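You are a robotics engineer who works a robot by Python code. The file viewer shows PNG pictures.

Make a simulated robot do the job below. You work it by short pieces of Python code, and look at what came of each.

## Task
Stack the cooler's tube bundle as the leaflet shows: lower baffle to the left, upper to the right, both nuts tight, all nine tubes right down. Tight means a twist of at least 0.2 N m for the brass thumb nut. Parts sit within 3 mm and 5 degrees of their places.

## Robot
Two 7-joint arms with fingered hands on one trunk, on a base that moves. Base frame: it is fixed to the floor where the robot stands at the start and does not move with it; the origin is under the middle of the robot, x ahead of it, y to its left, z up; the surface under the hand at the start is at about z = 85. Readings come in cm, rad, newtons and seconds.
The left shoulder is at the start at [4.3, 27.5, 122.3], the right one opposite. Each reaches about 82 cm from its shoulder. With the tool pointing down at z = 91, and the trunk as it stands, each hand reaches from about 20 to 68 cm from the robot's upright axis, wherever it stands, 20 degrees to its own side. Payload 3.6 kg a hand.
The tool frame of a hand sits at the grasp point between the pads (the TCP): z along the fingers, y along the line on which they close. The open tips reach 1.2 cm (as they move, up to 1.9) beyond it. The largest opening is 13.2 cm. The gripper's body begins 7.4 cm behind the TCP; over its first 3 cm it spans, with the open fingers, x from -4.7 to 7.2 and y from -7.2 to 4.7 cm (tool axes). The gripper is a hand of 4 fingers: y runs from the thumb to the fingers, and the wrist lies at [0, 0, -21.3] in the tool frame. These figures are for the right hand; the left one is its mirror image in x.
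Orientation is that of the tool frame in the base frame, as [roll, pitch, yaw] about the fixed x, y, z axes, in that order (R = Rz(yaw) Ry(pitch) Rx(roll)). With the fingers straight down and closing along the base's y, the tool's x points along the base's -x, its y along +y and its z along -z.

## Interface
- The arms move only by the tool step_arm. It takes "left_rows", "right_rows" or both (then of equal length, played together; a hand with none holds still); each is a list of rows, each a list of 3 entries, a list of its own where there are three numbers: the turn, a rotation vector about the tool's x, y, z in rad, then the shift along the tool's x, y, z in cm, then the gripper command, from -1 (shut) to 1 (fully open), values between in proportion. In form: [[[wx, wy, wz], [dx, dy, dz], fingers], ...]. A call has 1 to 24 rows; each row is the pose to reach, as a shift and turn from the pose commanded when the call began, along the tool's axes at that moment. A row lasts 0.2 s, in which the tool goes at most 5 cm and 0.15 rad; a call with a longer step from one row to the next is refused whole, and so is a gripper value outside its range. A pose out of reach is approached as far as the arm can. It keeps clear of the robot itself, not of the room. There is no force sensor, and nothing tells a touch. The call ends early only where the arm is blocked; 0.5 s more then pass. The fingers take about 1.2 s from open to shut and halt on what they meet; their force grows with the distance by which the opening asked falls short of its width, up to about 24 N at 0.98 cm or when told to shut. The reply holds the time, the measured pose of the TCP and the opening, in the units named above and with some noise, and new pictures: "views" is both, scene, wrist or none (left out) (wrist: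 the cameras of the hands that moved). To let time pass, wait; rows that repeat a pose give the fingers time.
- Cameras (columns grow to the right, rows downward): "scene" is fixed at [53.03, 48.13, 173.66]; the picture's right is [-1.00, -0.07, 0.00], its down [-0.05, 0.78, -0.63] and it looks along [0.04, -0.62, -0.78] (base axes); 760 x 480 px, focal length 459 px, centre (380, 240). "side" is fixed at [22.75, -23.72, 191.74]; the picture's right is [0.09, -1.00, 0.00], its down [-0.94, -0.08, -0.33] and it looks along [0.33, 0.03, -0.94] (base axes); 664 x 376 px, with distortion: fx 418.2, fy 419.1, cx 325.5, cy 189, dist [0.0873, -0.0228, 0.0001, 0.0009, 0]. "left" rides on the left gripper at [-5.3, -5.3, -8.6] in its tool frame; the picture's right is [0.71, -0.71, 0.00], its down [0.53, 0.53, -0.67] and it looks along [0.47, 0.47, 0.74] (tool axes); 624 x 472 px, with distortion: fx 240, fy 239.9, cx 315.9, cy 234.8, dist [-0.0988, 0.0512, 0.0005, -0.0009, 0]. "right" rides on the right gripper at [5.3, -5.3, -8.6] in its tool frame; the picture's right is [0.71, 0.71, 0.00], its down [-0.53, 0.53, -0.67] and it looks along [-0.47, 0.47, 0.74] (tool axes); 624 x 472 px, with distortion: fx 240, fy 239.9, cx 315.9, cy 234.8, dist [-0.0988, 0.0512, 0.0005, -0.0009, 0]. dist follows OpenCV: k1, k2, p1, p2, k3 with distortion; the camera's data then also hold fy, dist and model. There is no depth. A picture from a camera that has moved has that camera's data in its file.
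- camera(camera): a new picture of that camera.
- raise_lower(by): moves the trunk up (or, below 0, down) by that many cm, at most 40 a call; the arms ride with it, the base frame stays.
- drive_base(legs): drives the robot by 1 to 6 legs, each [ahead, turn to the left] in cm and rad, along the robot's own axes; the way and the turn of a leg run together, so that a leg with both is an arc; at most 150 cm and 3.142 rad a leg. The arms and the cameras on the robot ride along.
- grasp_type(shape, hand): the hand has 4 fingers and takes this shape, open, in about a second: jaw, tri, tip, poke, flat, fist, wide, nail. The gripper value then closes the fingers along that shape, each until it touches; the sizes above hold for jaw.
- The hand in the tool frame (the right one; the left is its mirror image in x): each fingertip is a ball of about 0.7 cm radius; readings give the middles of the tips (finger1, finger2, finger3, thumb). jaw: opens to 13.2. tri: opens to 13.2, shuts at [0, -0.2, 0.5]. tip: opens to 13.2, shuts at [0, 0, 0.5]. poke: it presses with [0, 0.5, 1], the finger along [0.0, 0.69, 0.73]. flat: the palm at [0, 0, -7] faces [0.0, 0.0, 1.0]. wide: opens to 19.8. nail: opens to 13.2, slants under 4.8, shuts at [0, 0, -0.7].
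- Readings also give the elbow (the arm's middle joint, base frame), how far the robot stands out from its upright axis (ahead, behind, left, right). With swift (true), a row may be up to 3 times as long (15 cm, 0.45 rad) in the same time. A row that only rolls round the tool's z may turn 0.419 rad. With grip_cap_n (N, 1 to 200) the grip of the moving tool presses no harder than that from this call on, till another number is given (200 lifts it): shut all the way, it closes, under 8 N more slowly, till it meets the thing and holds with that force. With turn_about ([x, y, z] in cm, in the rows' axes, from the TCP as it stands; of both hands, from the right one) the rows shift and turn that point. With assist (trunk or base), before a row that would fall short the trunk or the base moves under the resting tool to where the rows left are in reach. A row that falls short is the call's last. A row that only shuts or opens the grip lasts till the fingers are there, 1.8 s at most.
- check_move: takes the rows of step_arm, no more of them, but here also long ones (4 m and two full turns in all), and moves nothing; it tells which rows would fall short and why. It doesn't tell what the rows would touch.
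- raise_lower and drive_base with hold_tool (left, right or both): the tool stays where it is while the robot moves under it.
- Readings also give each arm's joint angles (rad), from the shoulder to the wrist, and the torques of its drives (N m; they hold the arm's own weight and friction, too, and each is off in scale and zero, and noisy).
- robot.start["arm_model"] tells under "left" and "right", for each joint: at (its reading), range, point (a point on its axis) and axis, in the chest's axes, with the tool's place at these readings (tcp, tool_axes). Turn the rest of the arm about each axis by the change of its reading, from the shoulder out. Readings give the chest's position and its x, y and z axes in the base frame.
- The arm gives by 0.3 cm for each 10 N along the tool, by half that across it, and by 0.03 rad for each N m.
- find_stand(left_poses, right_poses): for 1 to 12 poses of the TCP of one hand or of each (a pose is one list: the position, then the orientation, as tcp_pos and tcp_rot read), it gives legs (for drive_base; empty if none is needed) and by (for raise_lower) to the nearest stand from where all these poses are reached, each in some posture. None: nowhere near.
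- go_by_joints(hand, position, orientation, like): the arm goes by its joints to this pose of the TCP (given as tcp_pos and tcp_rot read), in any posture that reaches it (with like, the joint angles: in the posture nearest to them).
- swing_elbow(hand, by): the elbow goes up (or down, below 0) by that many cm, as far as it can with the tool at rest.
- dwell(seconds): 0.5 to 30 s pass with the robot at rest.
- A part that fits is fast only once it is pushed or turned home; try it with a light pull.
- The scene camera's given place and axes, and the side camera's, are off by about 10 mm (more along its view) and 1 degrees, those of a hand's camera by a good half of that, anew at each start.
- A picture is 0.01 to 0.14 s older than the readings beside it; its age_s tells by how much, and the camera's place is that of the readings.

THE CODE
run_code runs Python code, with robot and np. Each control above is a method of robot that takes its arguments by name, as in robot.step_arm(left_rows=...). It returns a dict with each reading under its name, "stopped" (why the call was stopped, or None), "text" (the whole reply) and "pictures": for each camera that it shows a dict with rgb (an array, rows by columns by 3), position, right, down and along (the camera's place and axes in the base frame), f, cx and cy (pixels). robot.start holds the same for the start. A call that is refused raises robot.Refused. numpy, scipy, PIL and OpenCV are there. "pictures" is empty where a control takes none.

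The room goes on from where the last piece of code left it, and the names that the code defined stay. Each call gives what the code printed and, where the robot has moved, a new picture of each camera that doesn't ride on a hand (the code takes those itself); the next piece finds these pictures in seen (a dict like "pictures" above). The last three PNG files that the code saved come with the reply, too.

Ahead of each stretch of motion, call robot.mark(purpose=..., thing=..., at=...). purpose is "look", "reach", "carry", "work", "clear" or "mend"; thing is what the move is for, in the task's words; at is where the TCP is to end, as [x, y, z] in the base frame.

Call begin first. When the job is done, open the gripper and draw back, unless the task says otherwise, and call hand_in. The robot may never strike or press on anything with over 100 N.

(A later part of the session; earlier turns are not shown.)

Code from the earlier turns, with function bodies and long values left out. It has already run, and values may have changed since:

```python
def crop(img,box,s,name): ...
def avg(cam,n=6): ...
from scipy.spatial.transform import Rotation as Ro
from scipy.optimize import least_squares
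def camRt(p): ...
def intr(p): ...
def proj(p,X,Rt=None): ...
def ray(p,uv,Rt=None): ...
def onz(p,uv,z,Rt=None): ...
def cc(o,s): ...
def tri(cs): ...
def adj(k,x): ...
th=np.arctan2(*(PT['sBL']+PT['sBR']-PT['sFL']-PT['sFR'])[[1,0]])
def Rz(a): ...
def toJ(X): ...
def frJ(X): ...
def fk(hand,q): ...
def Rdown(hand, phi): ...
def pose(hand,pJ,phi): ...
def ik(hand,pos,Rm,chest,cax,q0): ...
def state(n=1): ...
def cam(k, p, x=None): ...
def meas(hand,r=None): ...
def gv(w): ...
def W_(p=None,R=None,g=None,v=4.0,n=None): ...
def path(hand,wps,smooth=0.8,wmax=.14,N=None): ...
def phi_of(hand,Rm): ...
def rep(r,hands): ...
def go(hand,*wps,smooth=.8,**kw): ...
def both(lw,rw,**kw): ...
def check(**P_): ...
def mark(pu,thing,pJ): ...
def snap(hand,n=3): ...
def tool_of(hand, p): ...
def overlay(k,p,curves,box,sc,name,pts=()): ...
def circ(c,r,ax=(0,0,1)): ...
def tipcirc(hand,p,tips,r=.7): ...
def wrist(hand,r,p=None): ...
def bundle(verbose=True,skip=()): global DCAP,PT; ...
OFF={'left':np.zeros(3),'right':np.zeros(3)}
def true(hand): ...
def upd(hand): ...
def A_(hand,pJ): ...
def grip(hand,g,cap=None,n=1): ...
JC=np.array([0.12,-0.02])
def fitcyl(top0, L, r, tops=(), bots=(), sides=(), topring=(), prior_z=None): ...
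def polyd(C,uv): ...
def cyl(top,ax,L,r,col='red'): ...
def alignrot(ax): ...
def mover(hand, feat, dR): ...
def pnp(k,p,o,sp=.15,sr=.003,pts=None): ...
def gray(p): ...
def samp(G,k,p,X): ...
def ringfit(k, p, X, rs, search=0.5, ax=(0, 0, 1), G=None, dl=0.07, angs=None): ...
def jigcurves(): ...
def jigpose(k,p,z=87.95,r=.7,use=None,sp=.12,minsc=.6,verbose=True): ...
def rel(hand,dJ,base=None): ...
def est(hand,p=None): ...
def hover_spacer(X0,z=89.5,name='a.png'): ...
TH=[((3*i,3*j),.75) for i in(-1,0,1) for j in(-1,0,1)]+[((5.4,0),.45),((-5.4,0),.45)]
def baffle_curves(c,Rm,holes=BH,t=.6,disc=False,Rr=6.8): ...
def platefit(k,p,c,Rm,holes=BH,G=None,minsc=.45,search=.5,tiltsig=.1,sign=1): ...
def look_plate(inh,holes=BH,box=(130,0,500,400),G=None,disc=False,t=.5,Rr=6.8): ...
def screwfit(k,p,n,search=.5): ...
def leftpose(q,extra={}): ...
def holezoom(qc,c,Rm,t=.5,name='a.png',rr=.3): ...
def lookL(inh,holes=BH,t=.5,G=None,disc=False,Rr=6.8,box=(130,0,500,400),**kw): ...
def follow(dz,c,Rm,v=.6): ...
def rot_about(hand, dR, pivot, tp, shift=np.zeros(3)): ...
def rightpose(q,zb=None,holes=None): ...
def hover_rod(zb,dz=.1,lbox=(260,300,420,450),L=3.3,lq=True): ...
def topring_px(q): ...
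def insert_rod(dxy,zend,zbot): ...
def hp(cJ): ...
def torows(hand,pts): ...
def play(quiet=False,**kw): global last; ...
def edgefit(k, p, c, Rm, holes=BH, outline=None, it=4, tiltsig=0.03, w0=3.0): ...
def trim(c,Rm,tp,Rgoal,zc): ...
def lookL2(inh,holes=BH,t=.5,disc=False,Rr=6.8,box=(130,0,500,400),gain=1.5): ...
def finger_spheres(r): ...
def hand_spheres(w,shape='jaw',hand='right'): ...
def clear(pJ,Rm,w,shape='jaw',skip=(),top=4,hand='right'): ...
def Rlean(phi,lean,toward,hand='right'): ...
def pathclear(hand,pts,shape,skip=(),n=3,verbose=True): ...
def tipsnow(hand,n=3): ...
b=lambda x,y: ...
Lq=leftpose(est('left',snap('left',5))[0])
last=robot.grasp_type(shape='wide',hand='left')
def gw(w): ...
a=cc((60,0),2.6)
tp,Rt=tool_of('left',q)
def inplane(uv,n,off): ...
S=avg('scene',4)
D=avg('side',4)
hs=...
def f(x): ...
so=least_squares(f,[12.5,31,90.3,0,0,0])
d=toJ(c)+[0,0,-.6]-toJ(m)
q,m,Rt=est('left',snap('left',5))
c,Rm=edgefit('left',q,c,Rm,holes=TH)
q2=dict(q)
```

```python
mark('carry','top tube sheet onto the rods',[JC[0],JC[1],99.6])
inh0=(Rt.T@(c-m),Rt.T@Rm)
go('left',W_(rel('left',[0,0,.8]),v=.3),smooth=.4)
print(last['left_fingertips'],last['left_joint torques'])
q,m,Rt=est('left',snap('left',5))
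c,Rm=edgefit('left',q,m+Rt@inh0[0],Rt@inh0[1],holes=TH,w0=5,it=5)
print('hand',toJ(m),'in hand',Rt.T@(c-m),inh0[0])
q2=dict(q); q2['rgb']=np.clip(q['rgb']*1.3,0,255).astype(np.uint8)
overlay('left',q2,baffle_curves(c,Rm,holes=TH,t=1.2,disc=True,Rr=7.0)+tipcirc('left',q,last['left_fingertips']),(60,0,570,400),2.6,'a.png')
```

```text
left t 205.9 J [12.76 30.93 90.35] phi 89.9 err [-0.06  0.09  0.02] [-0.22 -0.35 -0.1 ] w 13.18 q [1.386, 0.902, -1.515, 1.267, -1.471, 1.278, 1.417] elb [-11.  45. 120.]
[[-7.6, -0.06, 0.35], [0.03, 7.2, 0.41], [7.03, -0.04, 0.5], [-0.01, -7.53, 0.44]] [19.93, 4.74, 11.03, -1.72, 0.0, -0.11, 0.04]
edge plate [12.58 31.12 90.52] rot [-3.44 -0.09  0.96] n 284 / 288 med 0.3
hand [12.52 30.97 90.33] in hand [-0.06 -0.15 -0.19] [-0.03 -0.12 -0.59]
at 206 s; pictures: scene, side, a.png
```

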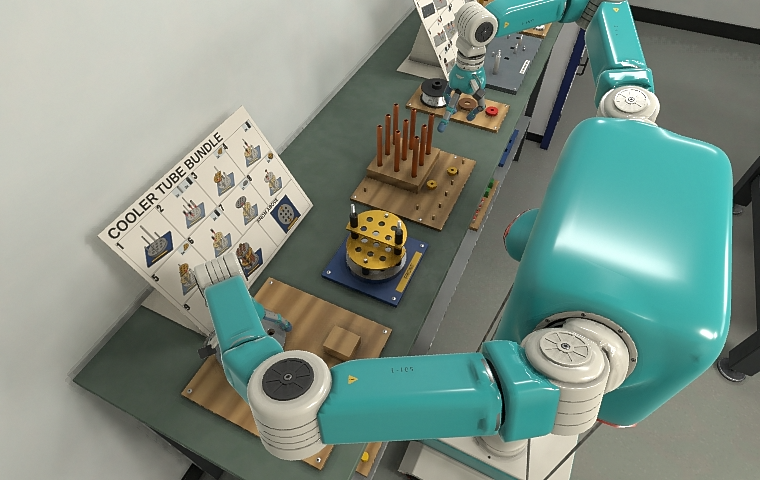

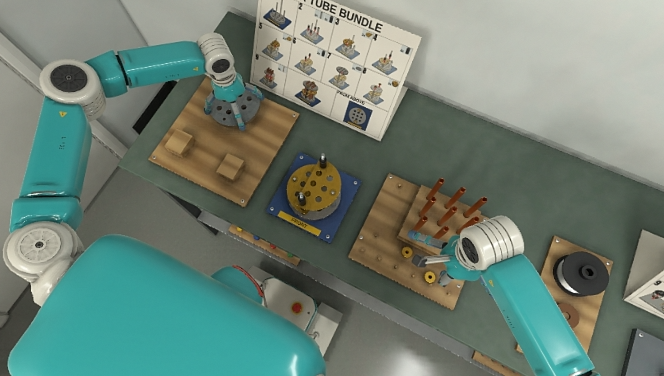

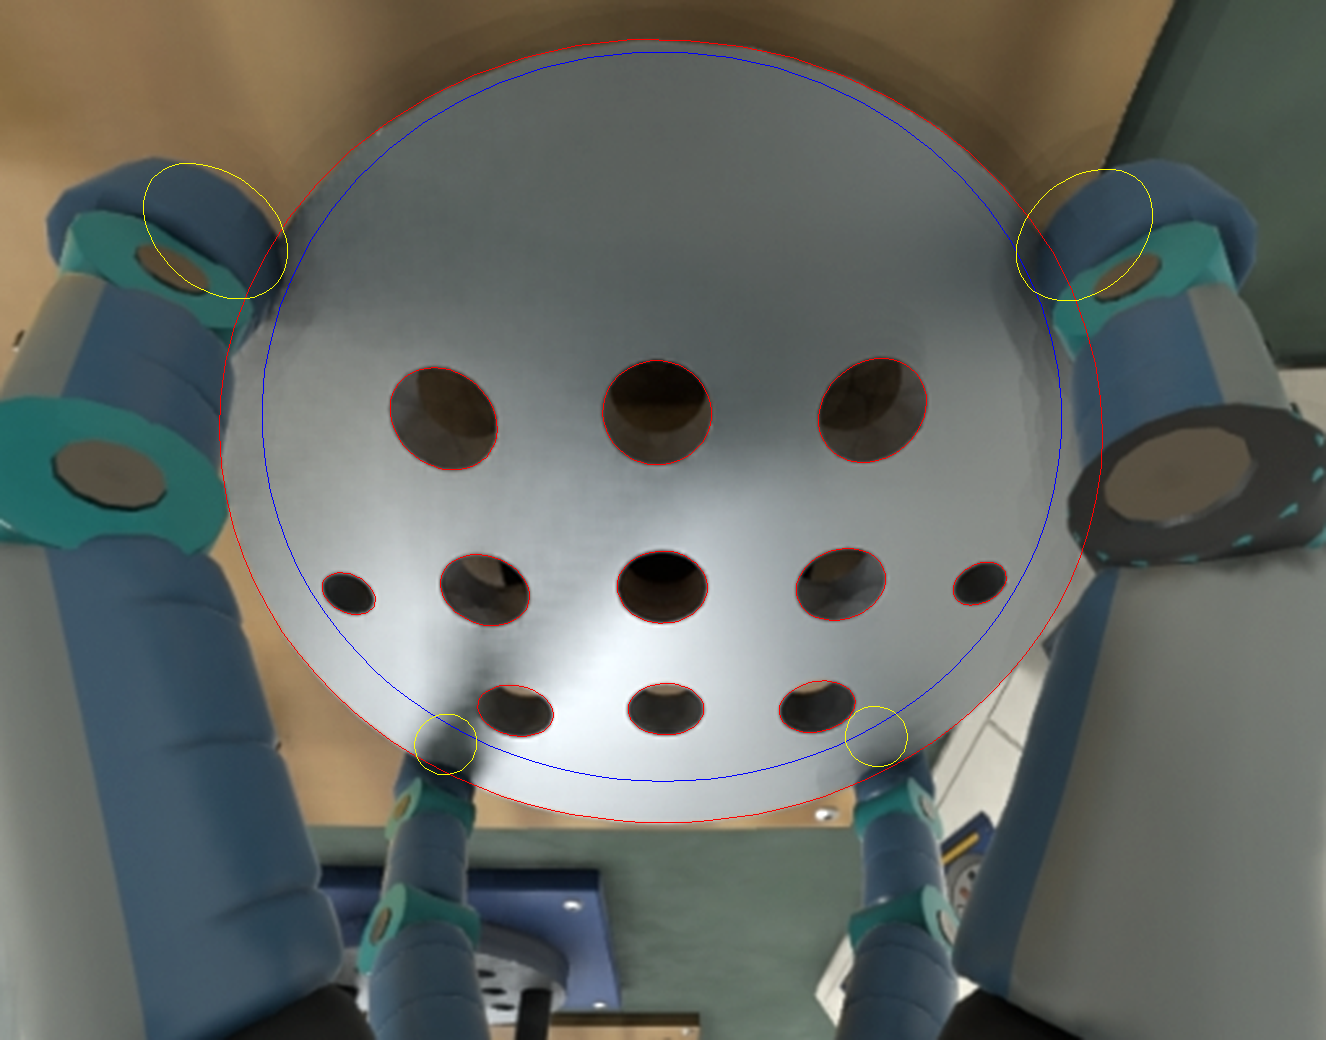

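```python
def jac(hand,r=None):
    r=r or last; qq=np.array(r[hand+'_joint angles']); cax=np.array(r['chest axes']); p0,R0_,_=fk(hand,qq); Jv=[];Jw=[]
    for i in range(7):
        dq=np.zeros(7); dq[i]=1e-4; p1,R1_,_=fk(hand,qq+dq); Jv.append(cax.T@(p1-p0)/1e-4/100); Jw.append(cax.T@Ro.from_matrix(R1_@R0_.T).as_rotvec()/1e-4)
    return np.array(Jv),np.array(Jw)
Jv,Jw=jac('left'); print(Jv[:,2].round(3))
t0=np.array([15.23,4.0,7.79,-0.79,0.08,-0.11,-0.07]); t1=np.array(last['left_joint torques']); print((t1-t0).round(2),((t1-t0)/Jv[:,2]).round(1)[:4])
print('steel',np.pi*(49-9*.5625-2*.2)*1.2*7.85e-3*9.81)
L2=dict(Lq); L2['rgb']=np.clip(Lq['rgb']*1.3,0,255).astype(np.uint8); crop(L2['rgb'],(60,0,570,400),2.6,'b.png')
```

```text
[ 0.51  0.15  0.28 -0.04 -0.   -0.   -0.  ]
[ 4.7   0.74  3.24 -0.93 -0.08  0.    0.11] [ 9.3  4.8 11.5 25.5]
steel 12.639598256703092
at 206 s; pictures: b.png
```

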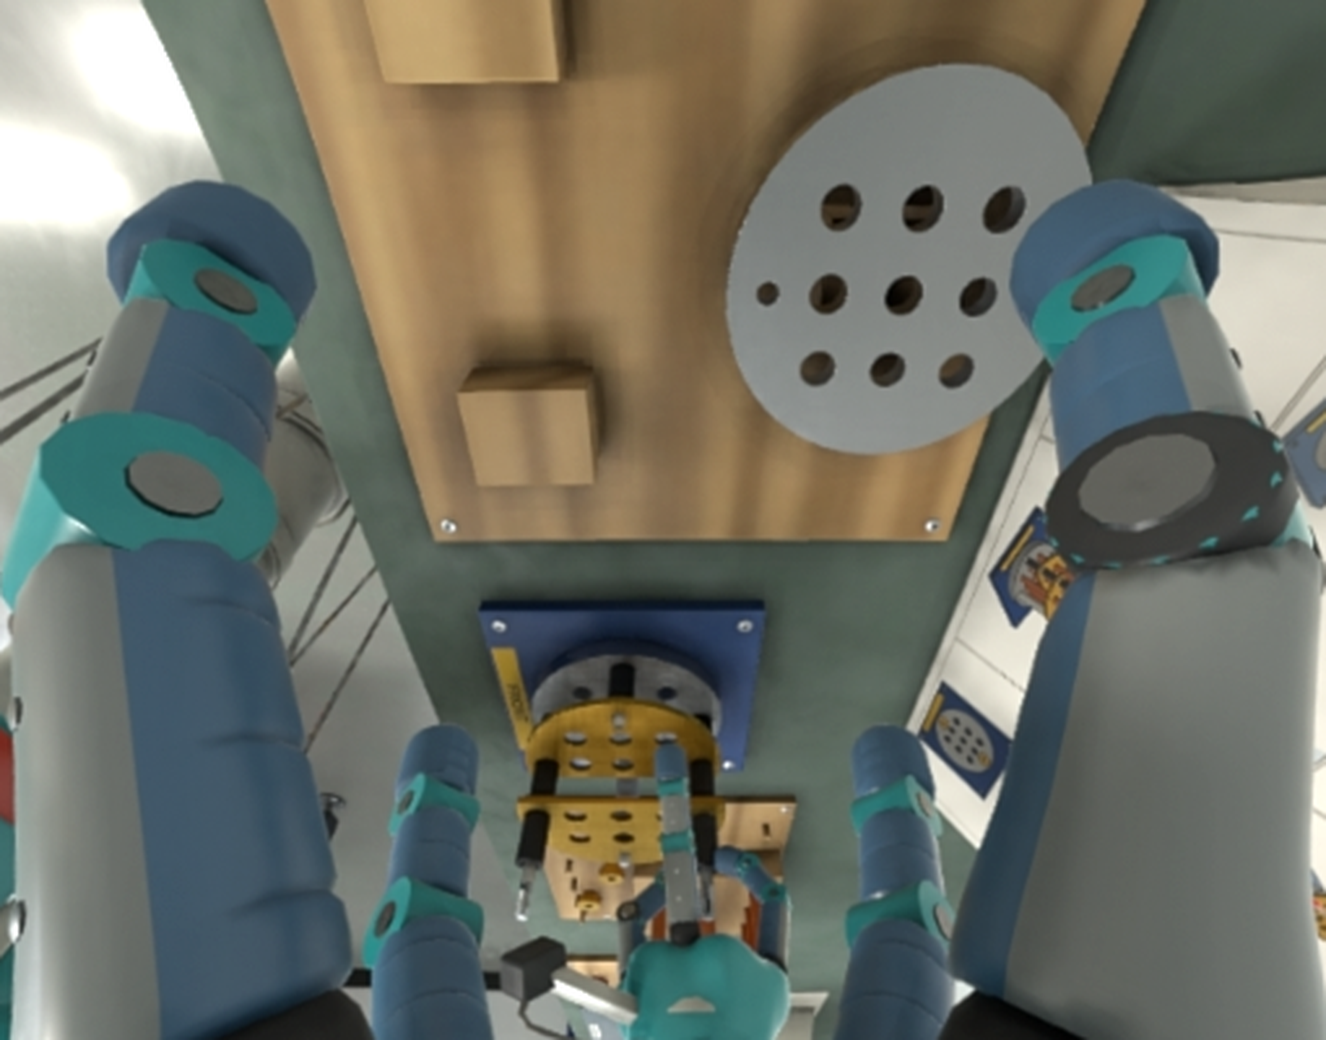

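```python
def plate_now(inh,name='a.png',w0=5):
    q,m,Rt=est('left',snap('left',5))
    c,Rm=edgefit('left',q,m+Rt@inh[0],Rt@inh[1],holes=TH,w0=w0,it=5)
    ih=(Rt.T@(c-m),Rt.T@Rm); n=ih[1][:,2]
    edge=[round(float(ih[0][2]-(n[0]*(x-ih[0][0])+n[1]*(y-ih[0][1]))/n[2]),2) for x,y in((-7,0),(0,7),(7,0),(0,-7))]
    print('hand',toJ(m),'in hand',ih[0],'top edge at fingers',edge,'tips',last['left_fingertips'],'tq',last['left_joint torques'])
    q2=dict(q); q2['rgb']=np.clip(q['rgb']*1.3,0,255).astype(np.uint8)
    if name: overlay('left',q2,baffle_curves(c,Rm,holes=TH,t=1.2,disc=True,Rr=7.0)+tipcirc('left',q,last['left_fingertips']),(60,0,570,400),2.6,name)
    return ih,c,Rm
ih,c,Rm=plate_now((Rt.T@(c-m),Rt.T@Rm),None)
go('left',W_(rel('left',[0,-1.3,.4]),v=.4),smooth=.6)
ih,c,Rm=plate_now(ih)
```

```text
edge plate [12.58 31.12 90.52] rot [-3.43 -0.07  0.94] n 283 / 288 med 0.3
hand [12.52 30.97 90.33] in hand [-0.06 -0.15 -0.19] top edge at fingers [0.08, -0.51, -0.49, 0.1] tips [[-7.6, -0.06, 0.35], [0.03, 7.2, 0.41], [7.03, -0.04, 0.5], [-0.01, -7.53, 0.44]] tq [19.93, 4.74, 11.03, -1.72, 0.0, -0.11, 0.04]
left t 207.4 J [13.01 29.49 91.62] phi 89.7 err [ 0.19 -0.05  0.89] [ 0.23 -0.39 -0.28] w 9.66 q [1.415, 0.88, -1.51, 1.264, -1.466, 1.306, 1.438] elb [-11.  44. 120.]
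edge plate [12.6  29.84 91.54] rot [ 0.46 -1.72  1.69] n 34 / 288 med 0.2
hand [12.69 29.6  91.18] in hand [-0.24 -0.11 -0.37] top edge at fingers [-0.29, -0.22, -0.45, -0.52] tips [[-4.48, 0.02, 0.92], [0.07, 4.39, 0.73], [4.52, 0.06, 0.82], [-0.02, -5.09, 0.83]] tq [11.21, 1.68, 4.38, 0.57, 0.55, -0.32, 0.17]
at 208 s; pictures: scene, side, a.png
```

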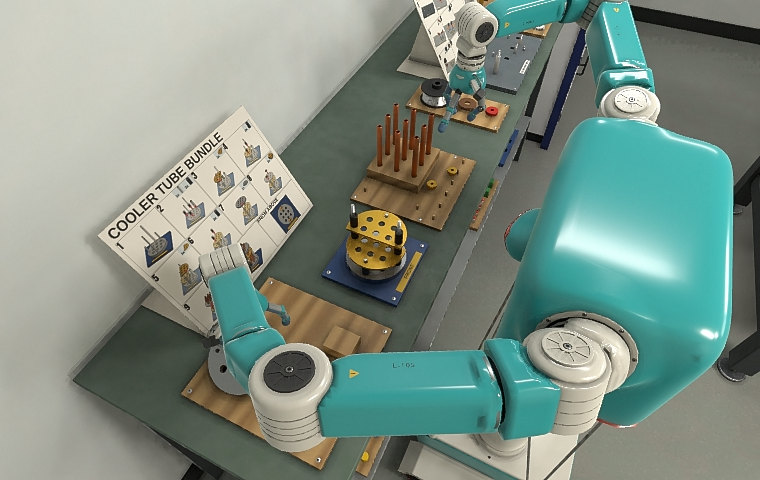

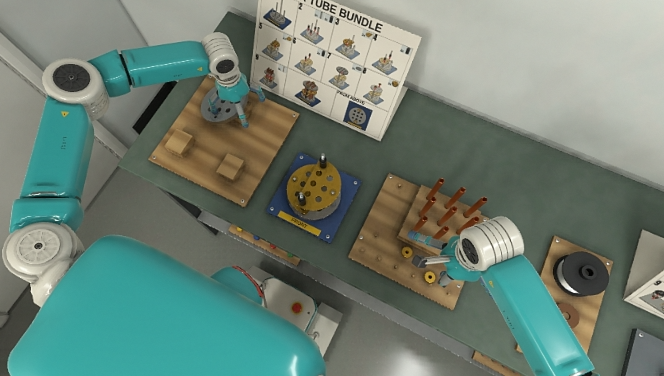

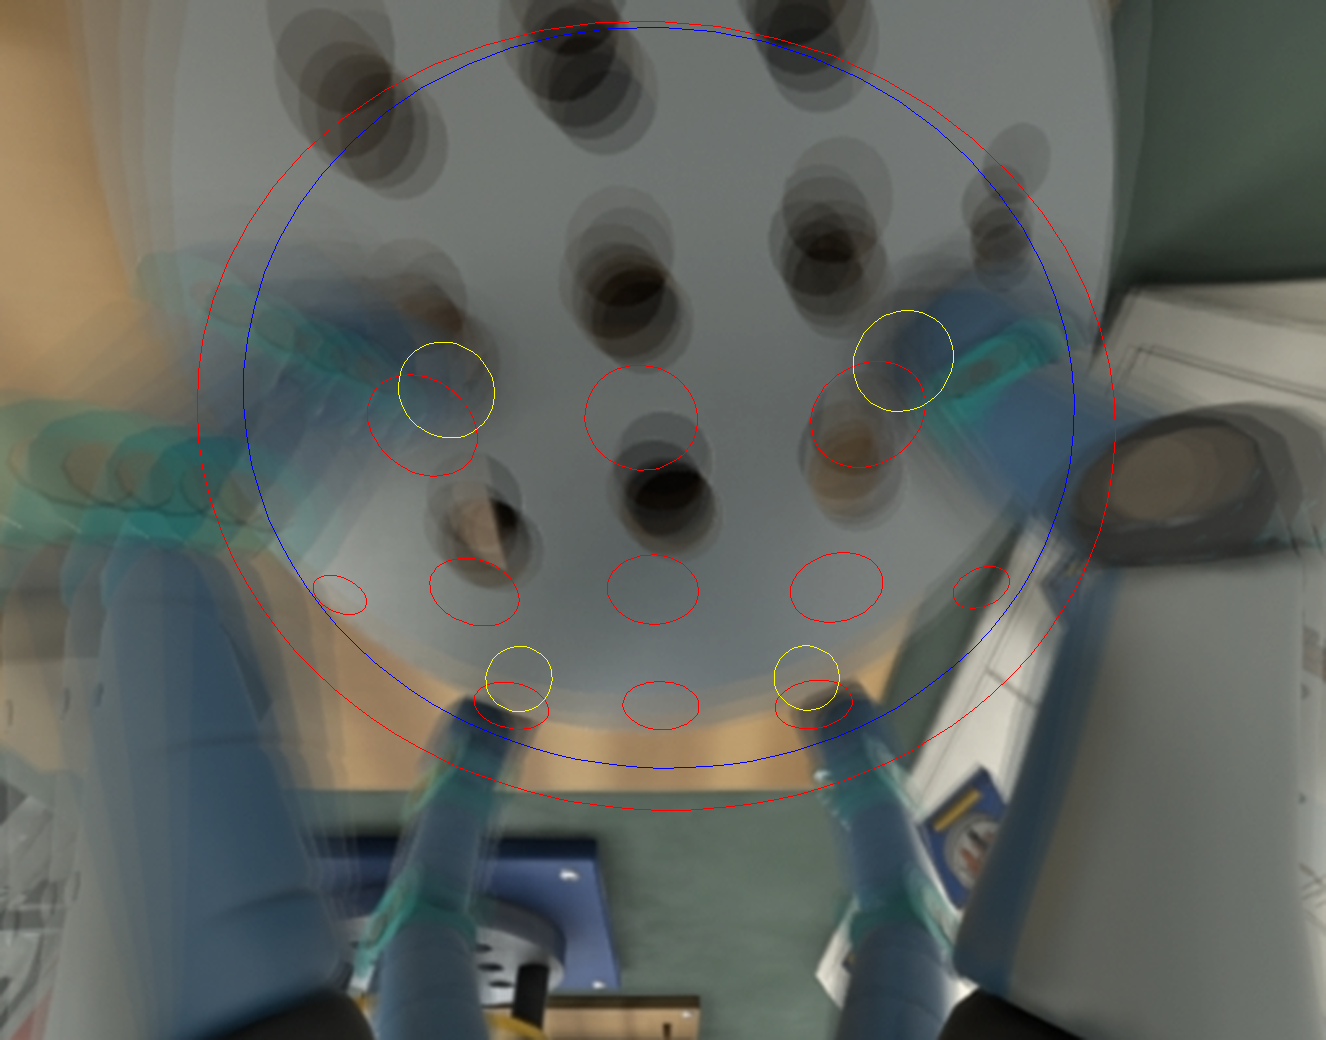

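```python
print(tipsnow('left').round(2))
q,m,Rt=est('left',snap('left',3)); q2=dict(q); q2['rgb']=np.clip(q['rgb']*1.3,0,255).astype(np.uint8)
crop(q2['rgb'],(0,0,624,472),2,'a.png')
S=avg('scene',4); crop(S['rgb'],(170,280,330,430),7,'b.png'); D=avg('side',4); crop(D['rgb'],(175,40,285,150),10,'c.png')
```

```text
[[-6.8   0.02  0.13]
 [-0.09  6.23  0.33]
 [ 6.02  0.03  0.33]
 [-0.06 -6.14  0.33]]
at 208 s; pictures: scene, side, a.png, b.png, c.png
```

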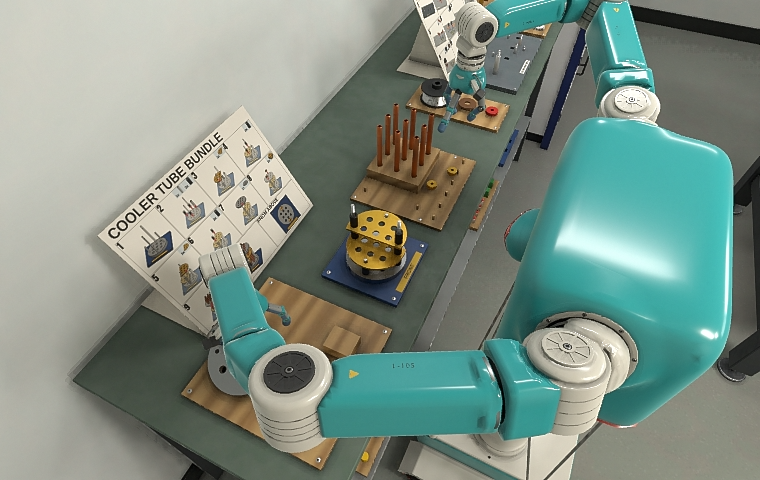

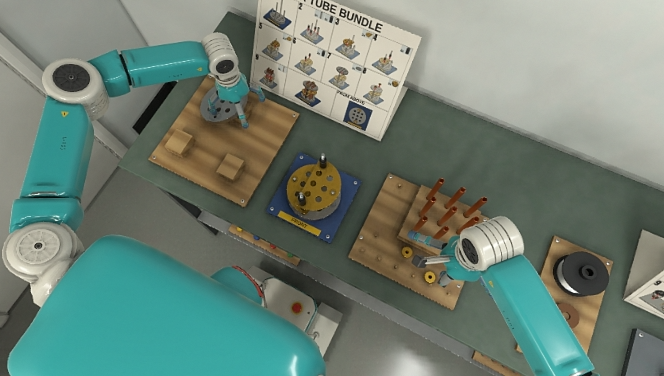

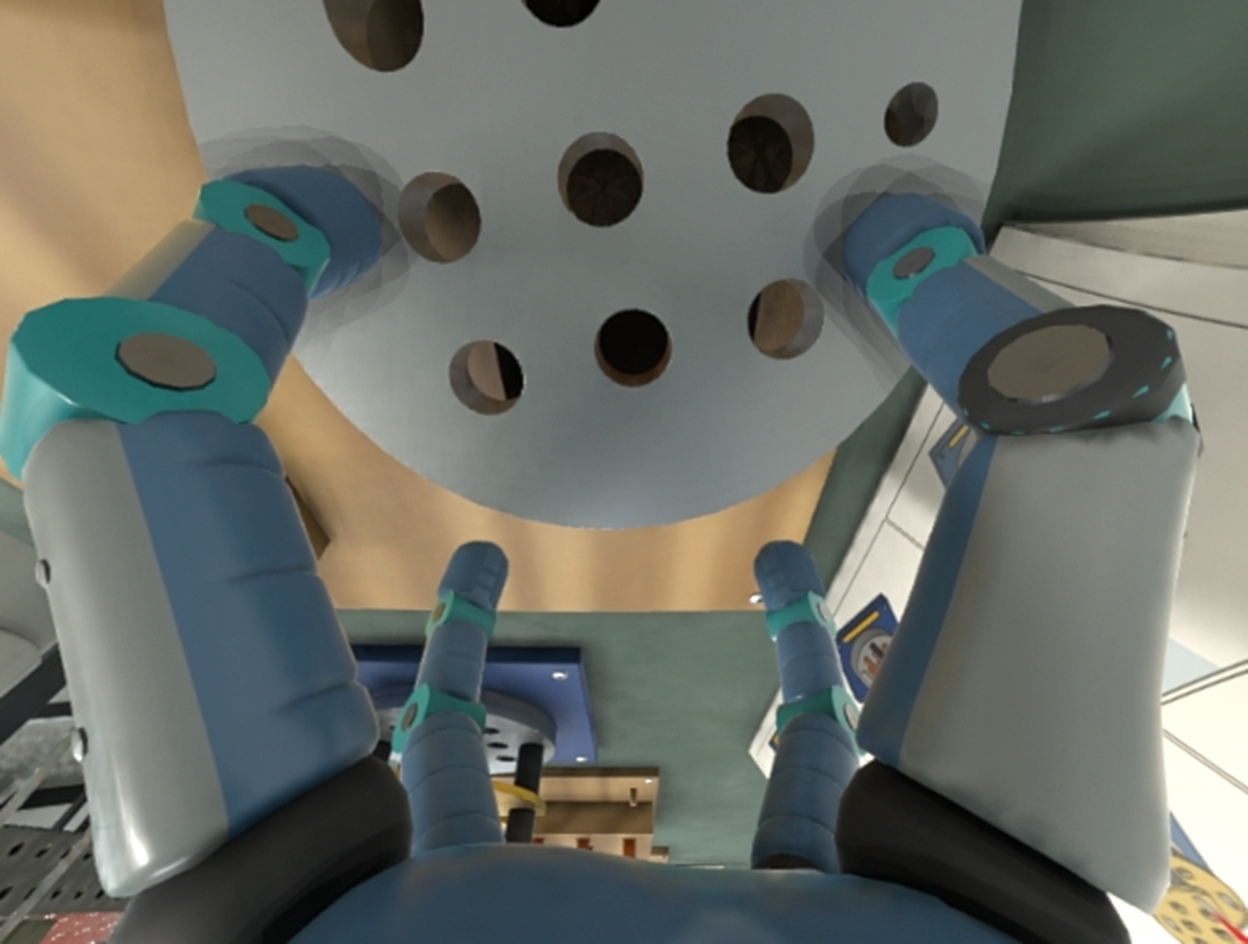

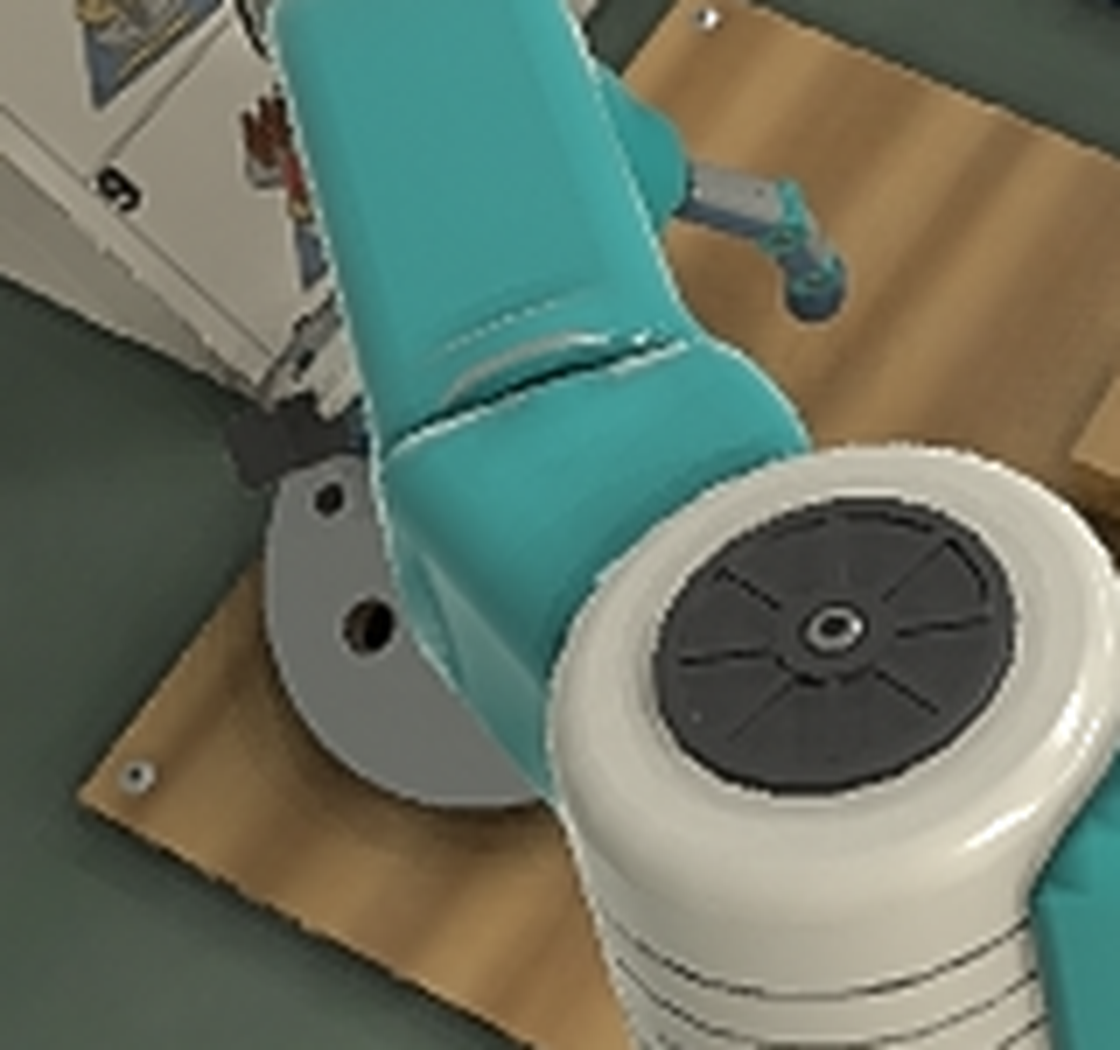

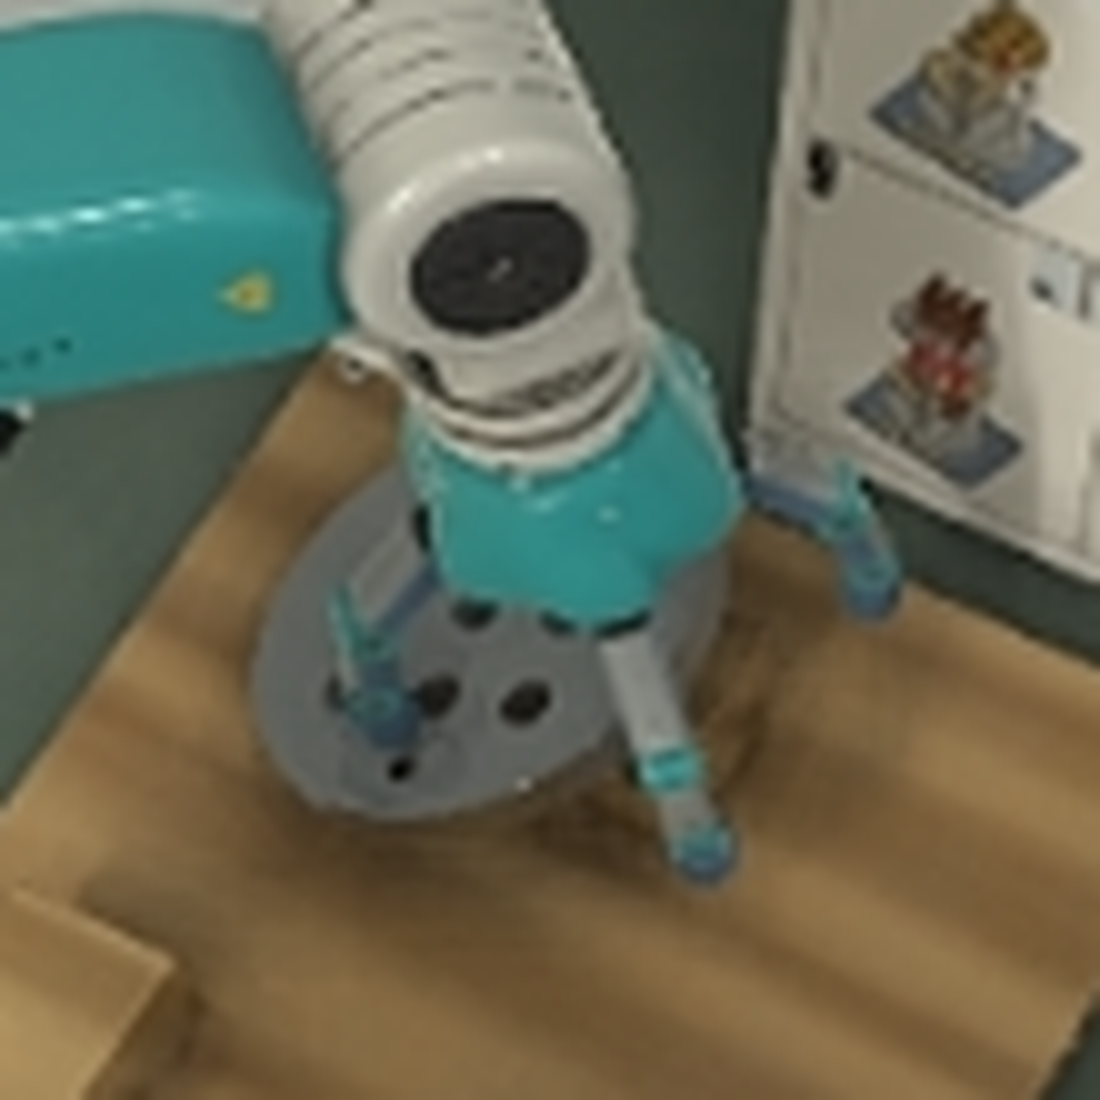

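```python
a=cc((0,0),2)
hs={(0,0):(601,179),(-3,0):(440,217),(3,0):(771,143),(5.4,0):(911,114),(-3,-3):(488,377),(0,-3):(633,347),(3,-3):(786,319)}
def f(x):
    Rm=Rz(th)@Ro.from_rotvec(x[3:]).as_matrix(); X=frJ(x[:3])+np.array([[u,v,0] for u,v in hs])@Rm.T
    return (proj(q,X,cam('left',q))-np.array([a(*p) for p in hs.values()])).ravel()
so=least_squares(f,[12.5,34,89.5,-.3,0,.15]); print(so.x[:3],np.degrees(so.x[3:]),np.abs(so.fun).max())
c,Rm=edgefit('left',q,frJ(so.x[:3]),Rz(th)@Ro.from_rotvec(so.x[3:]).as_matrix(),holes=TH)
RJ=Rz(th).T@Rm; print('normal',RJ[:,2],np.degrees(np.arccos(RJ[2,2])),'hand',toJ(m))
t_=np.linspace(0,2*np.pi,360); bot=toJ(c)+np.c_[7*np.cos(t_),7*np.sin(t_),-1.2+0*t_]@RJ.T; print('low',bot[bot[:,2].argmin()],'high bottom edge',bot[bot[:,2].argmax()])
overlay('left',q2,baffle_curves(c,Rm,holes=TH,t=1.2,disc=True,Rr=7.0),(0,0,624,472),2,'a.png')
# pedestals, from the earlier picture
b=cc((60,0),2.6)
print('pedestal A top',toJ(onz(Lq,[b(458,394),b(595,388),b(594,484),b(477,486)],89.15,cam('left',Lq))))
print('board corners',toJ(onz(Lq,[b(436,541),b(948,540)],86.15,cam('left',Lq))))
```

```text
[12.23 34.78 89.77] [-19.28   1.56  10.62] 0.31668078298255864
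edge plate [12.22 34.76 89.8 ] rot [-19.38   3.43  10.13] n 208 / 288 med 0.21
normal [-0.    0.34  0.94] 19.668754332608895 hand [12.62 29.6  91.09]
low [12.12 40.95 86.32] high bottom edge [12.28 27.77 91.03]
pedestal A top [[-6.34 25.47 89.15]
 [-0.08 25.66 89.15]
 [-0.51 20.69 89.15]
 [-6.42 20.64 89.15]]
board corners [[-10.77  15.08  86.15]
 [ 20.05  15.15  86.15]]
at 208 s; pictures: a.png
```

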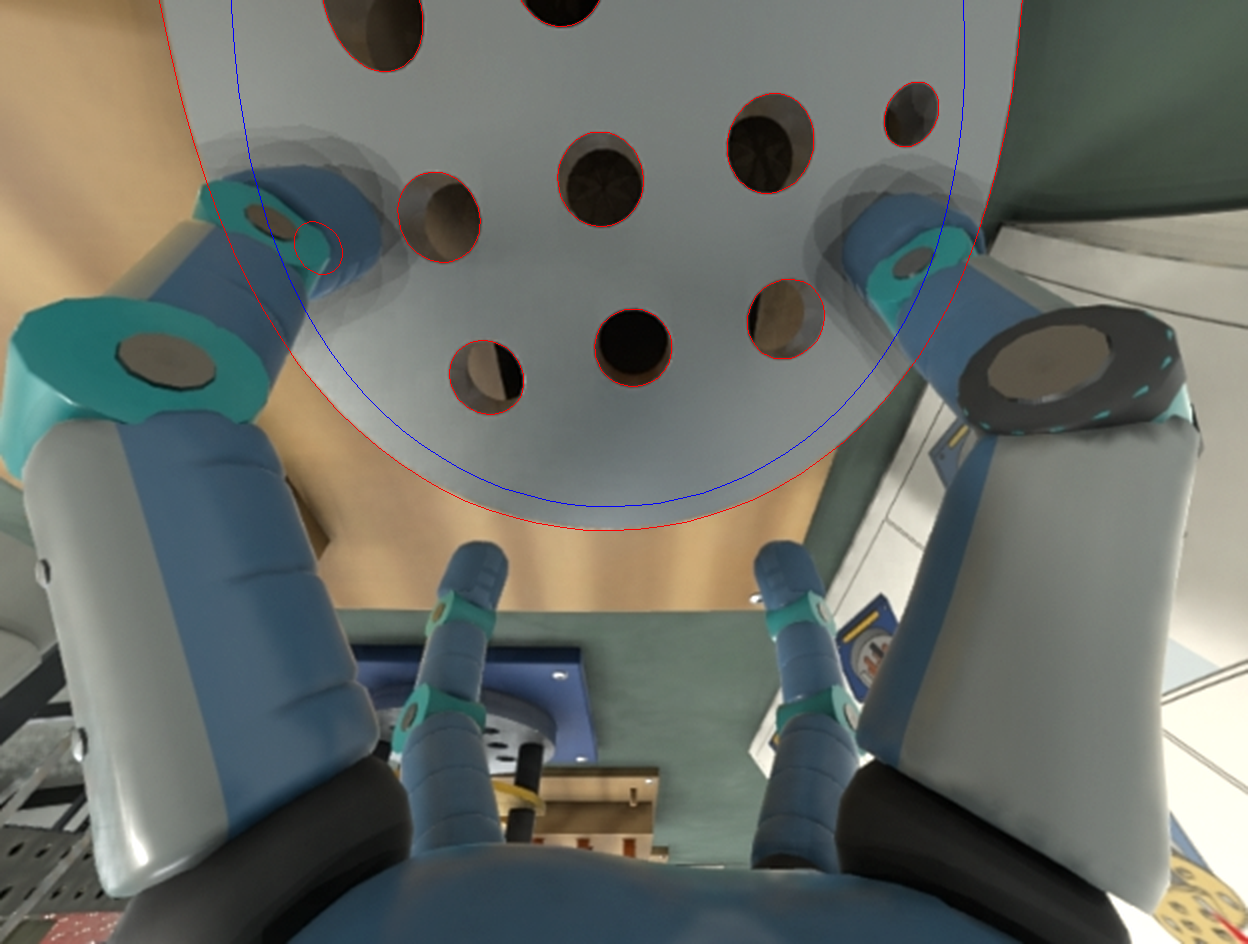

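```python
PC,PR=c.copy(),Rm.copy(); nJ=(Rz(th).T@PR)[:,2]
Rg=PR@Rz(th).T@Rdown('left',90)
hov=toJ(PC)+2.2*nJ
wps=[W_(rel('left',[0,0,1.5]),g=gw(11.0),v=1.5),W_(rel('left',[0,.6,4.6]),g=gw(10),v=2),W_(A_('left',hov+1.6*nJ),Rg,gw(7.3),n=3),W_(A_('left',hov),v=1)]
P_=path('left',wps); check(left=P_)
def plate_gap(pts):
    out=[]
    for p,R_,g in pts:
        S,N=hand_spheres((g+1)*9.9,'jaw','left'); C=(p+OFF['left']+S[:,:3]@R_.T-PC)@PR
        d_=np.c_[np.hypot(C[:,0],C[:,1])-7,np.abs(C[:,2]+.6)-.6]; out.append(round(float((np.linalg.norm(np.maximum(d_,0),axis=1)+np.minimum(d_.max(1),0)-S[:,3]).min()),2))
    return out
print(plate_gap(P_))
```

```text
every row is in reach
left fingertips at the last pose, as now bent (base frame): [[77.6, 17.2, 90.4], [76.4, 8.5, 93.3], [84.9, 6.8, 92.7], [86.5, 14.9, 89.9]]
[-0.13, 1.2, 2.65, 2.37, 1.97, 2.34, 2.1, 1.35, 1.03]
at 208 s; pictures: scene, side
```

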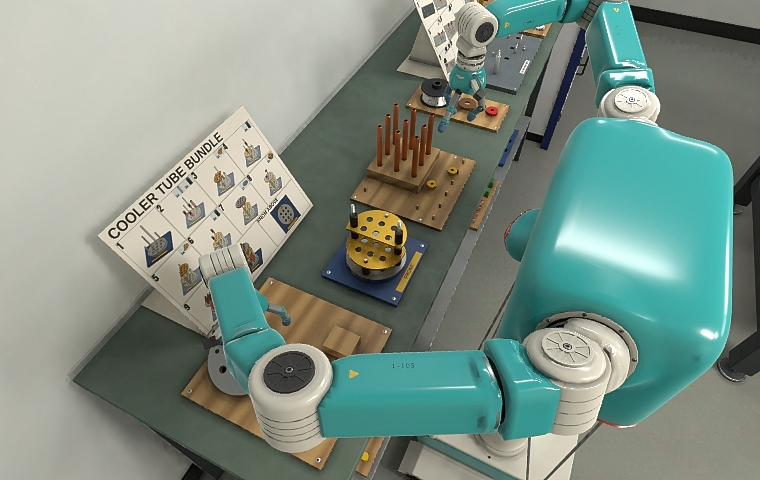

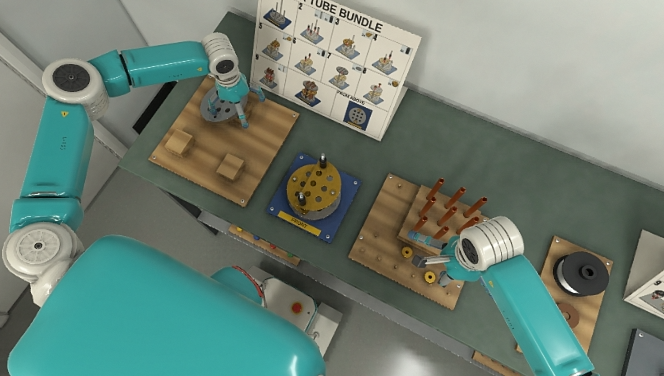

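```python
mark('mend','top tube sheet: take it by its corner holes',toJ(PC))
play(left=P_)
print(last['left_fingertips'])
q,m,Rt=est('left',snap('left',5))
c,Rm=edgefit('left',q,PC,PR,holes=TH,w0=5,it=5)
ih=(Rt.T@(c-m),Rt.T@Rm); print('in hand',ih[0],np.degrees(Ro.from_matrix(Rm@Rz(th).T@Rdown('left',90)@Rt.T).as_rotvec()@Rz(th)))
print('corner holes in tool',[(ih[0]+ih[1]@[x,y,0]).round(2) for x in(-3,3) for y in(-3,3)])
q2=dict(q); q2['rgb']=np.clip(q['rgb']*1.3,0,255).astype(np.uint8)
overlay('left',q2,baffle_curves(c,Rm,holes=TH,t=1.2,disc=True,Rr=7.0)+tipcirc('left',q,last['left_fingertips']),(130,40,500,400),3.5,'a.png')
```

```text
left t 210.2 J [12.46 35.42 92.15] phi 101.3 err [-0.01  0.02  0.28] [ 0.19  0.09 -0.07] w 7.25 q [1.244, 1.063, -1.342, 1.171, -1.173, 1.244, 1.236] elb [-15.  50. 119.]
[[-4.37, -0.11, 0.56], [-0.04, 4.25, 0.47], [4.25, 0.02, 0.46], [-0.01, -4.3, 0.49]]
edge plate [12.15 34.77 89.6 ] rot [-18.57   3.25   9.99] n 257 / 288 med 0.28
in hand [-0.12 -0.02  2.56] [ 0.73  0.02 -0.06]
corner holes in tool [array([-0.12,  4.23,  2.6 ]), array([-4.36, -0.02,  2.52]), array([ 4.12, -0.01,  2.59]), array([-0.12, -4.26,  2.51])]
at 210 s; pictures: scene, side, a.png
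```

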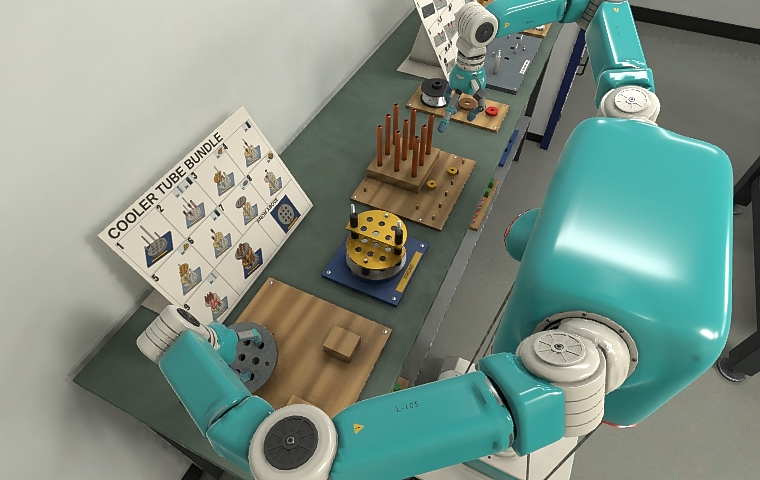

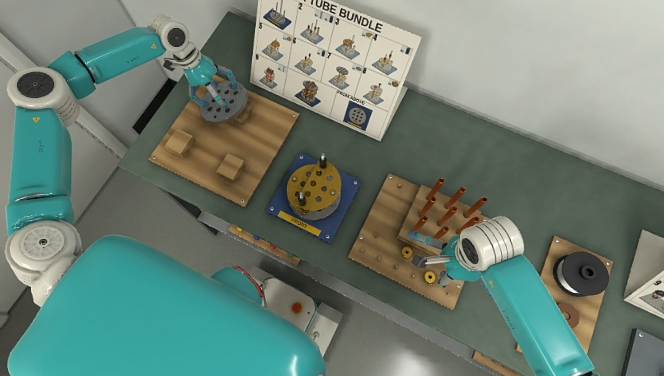

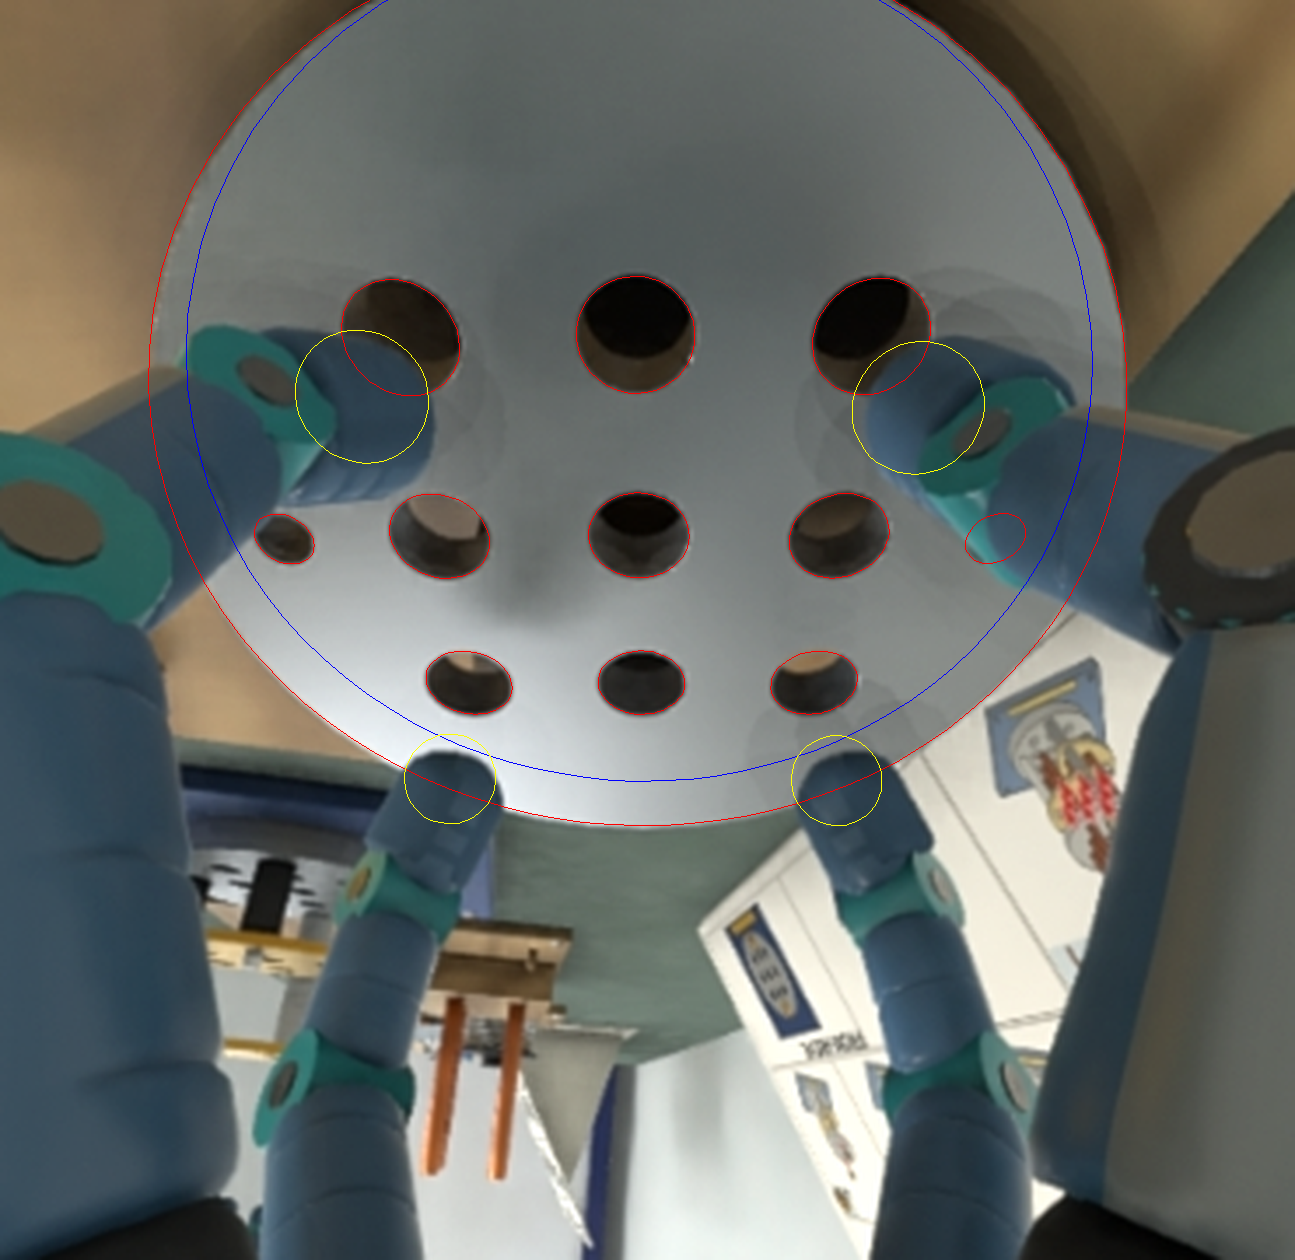

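```python
a=cc((130,40),3.5); tp,Rt=tool_of('left',q)
for off in(.7,.85):
    print(off,[inplane(a(265,380),1,-off),inplane(a(50,520),1,-off-.1),inplane(a(985,430),0,-off),inplane(a(1245,520),0,-off-.1)])
    print('far',[inplane(a(361,883),0,-off),inplane(a(283,1083),0,-off-.1),inplane(a(939,883),1,-off),inplane(a(1019,1083),1,-off-.1)])
g=np.clip(q['rgb']*1.8,0,255).astype(np.uint8); q3=dict(q); q3['rgb']=g
overlay('left',q3,tipcirc('left',q,last['left_fingertips']),(215,235,415,335),6.5,'a.png')
overlay('left',q3,tipcirc('left',q,last['left_fingertips']),(170,110,460,220),4.5,'b.png')
S=avg('scene',6); crop(S['rgb'],(195,305,285,405),11,'c.png')
```

```text
0.7 [array([-5.15, -0.7 , -1.3 ]), array([-5.5 , -0.8 , -4.09]), array([-0.7 , -4.79, -1.78]), array([-0.8 , -5.64, -4.29])]
far [array([-0.7 ,  4.91, -1.48]), array([-0.8 ,  5.24, -4.22]), array([ 5.31, -0.7 , -1.3 ]), array([ 5.79, -0.8 , -4.07])]
0.85 [array([-5.14, -0.85, -1.54]), array([-5.48, -0.95, -4.24]), array([-0.85, -4.79, -2.02]), array([-0.95, -5.62, -4.44])]
far [array([-0.85,  4.54, -1.73]), array([-0.95,  4.85, -4.37]), array([ 4.96, -0.85, -1.54]), array([ 5.41, -0.95, -4.22])]
at 210 s; pictures: a.png, b.png, c.png
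```

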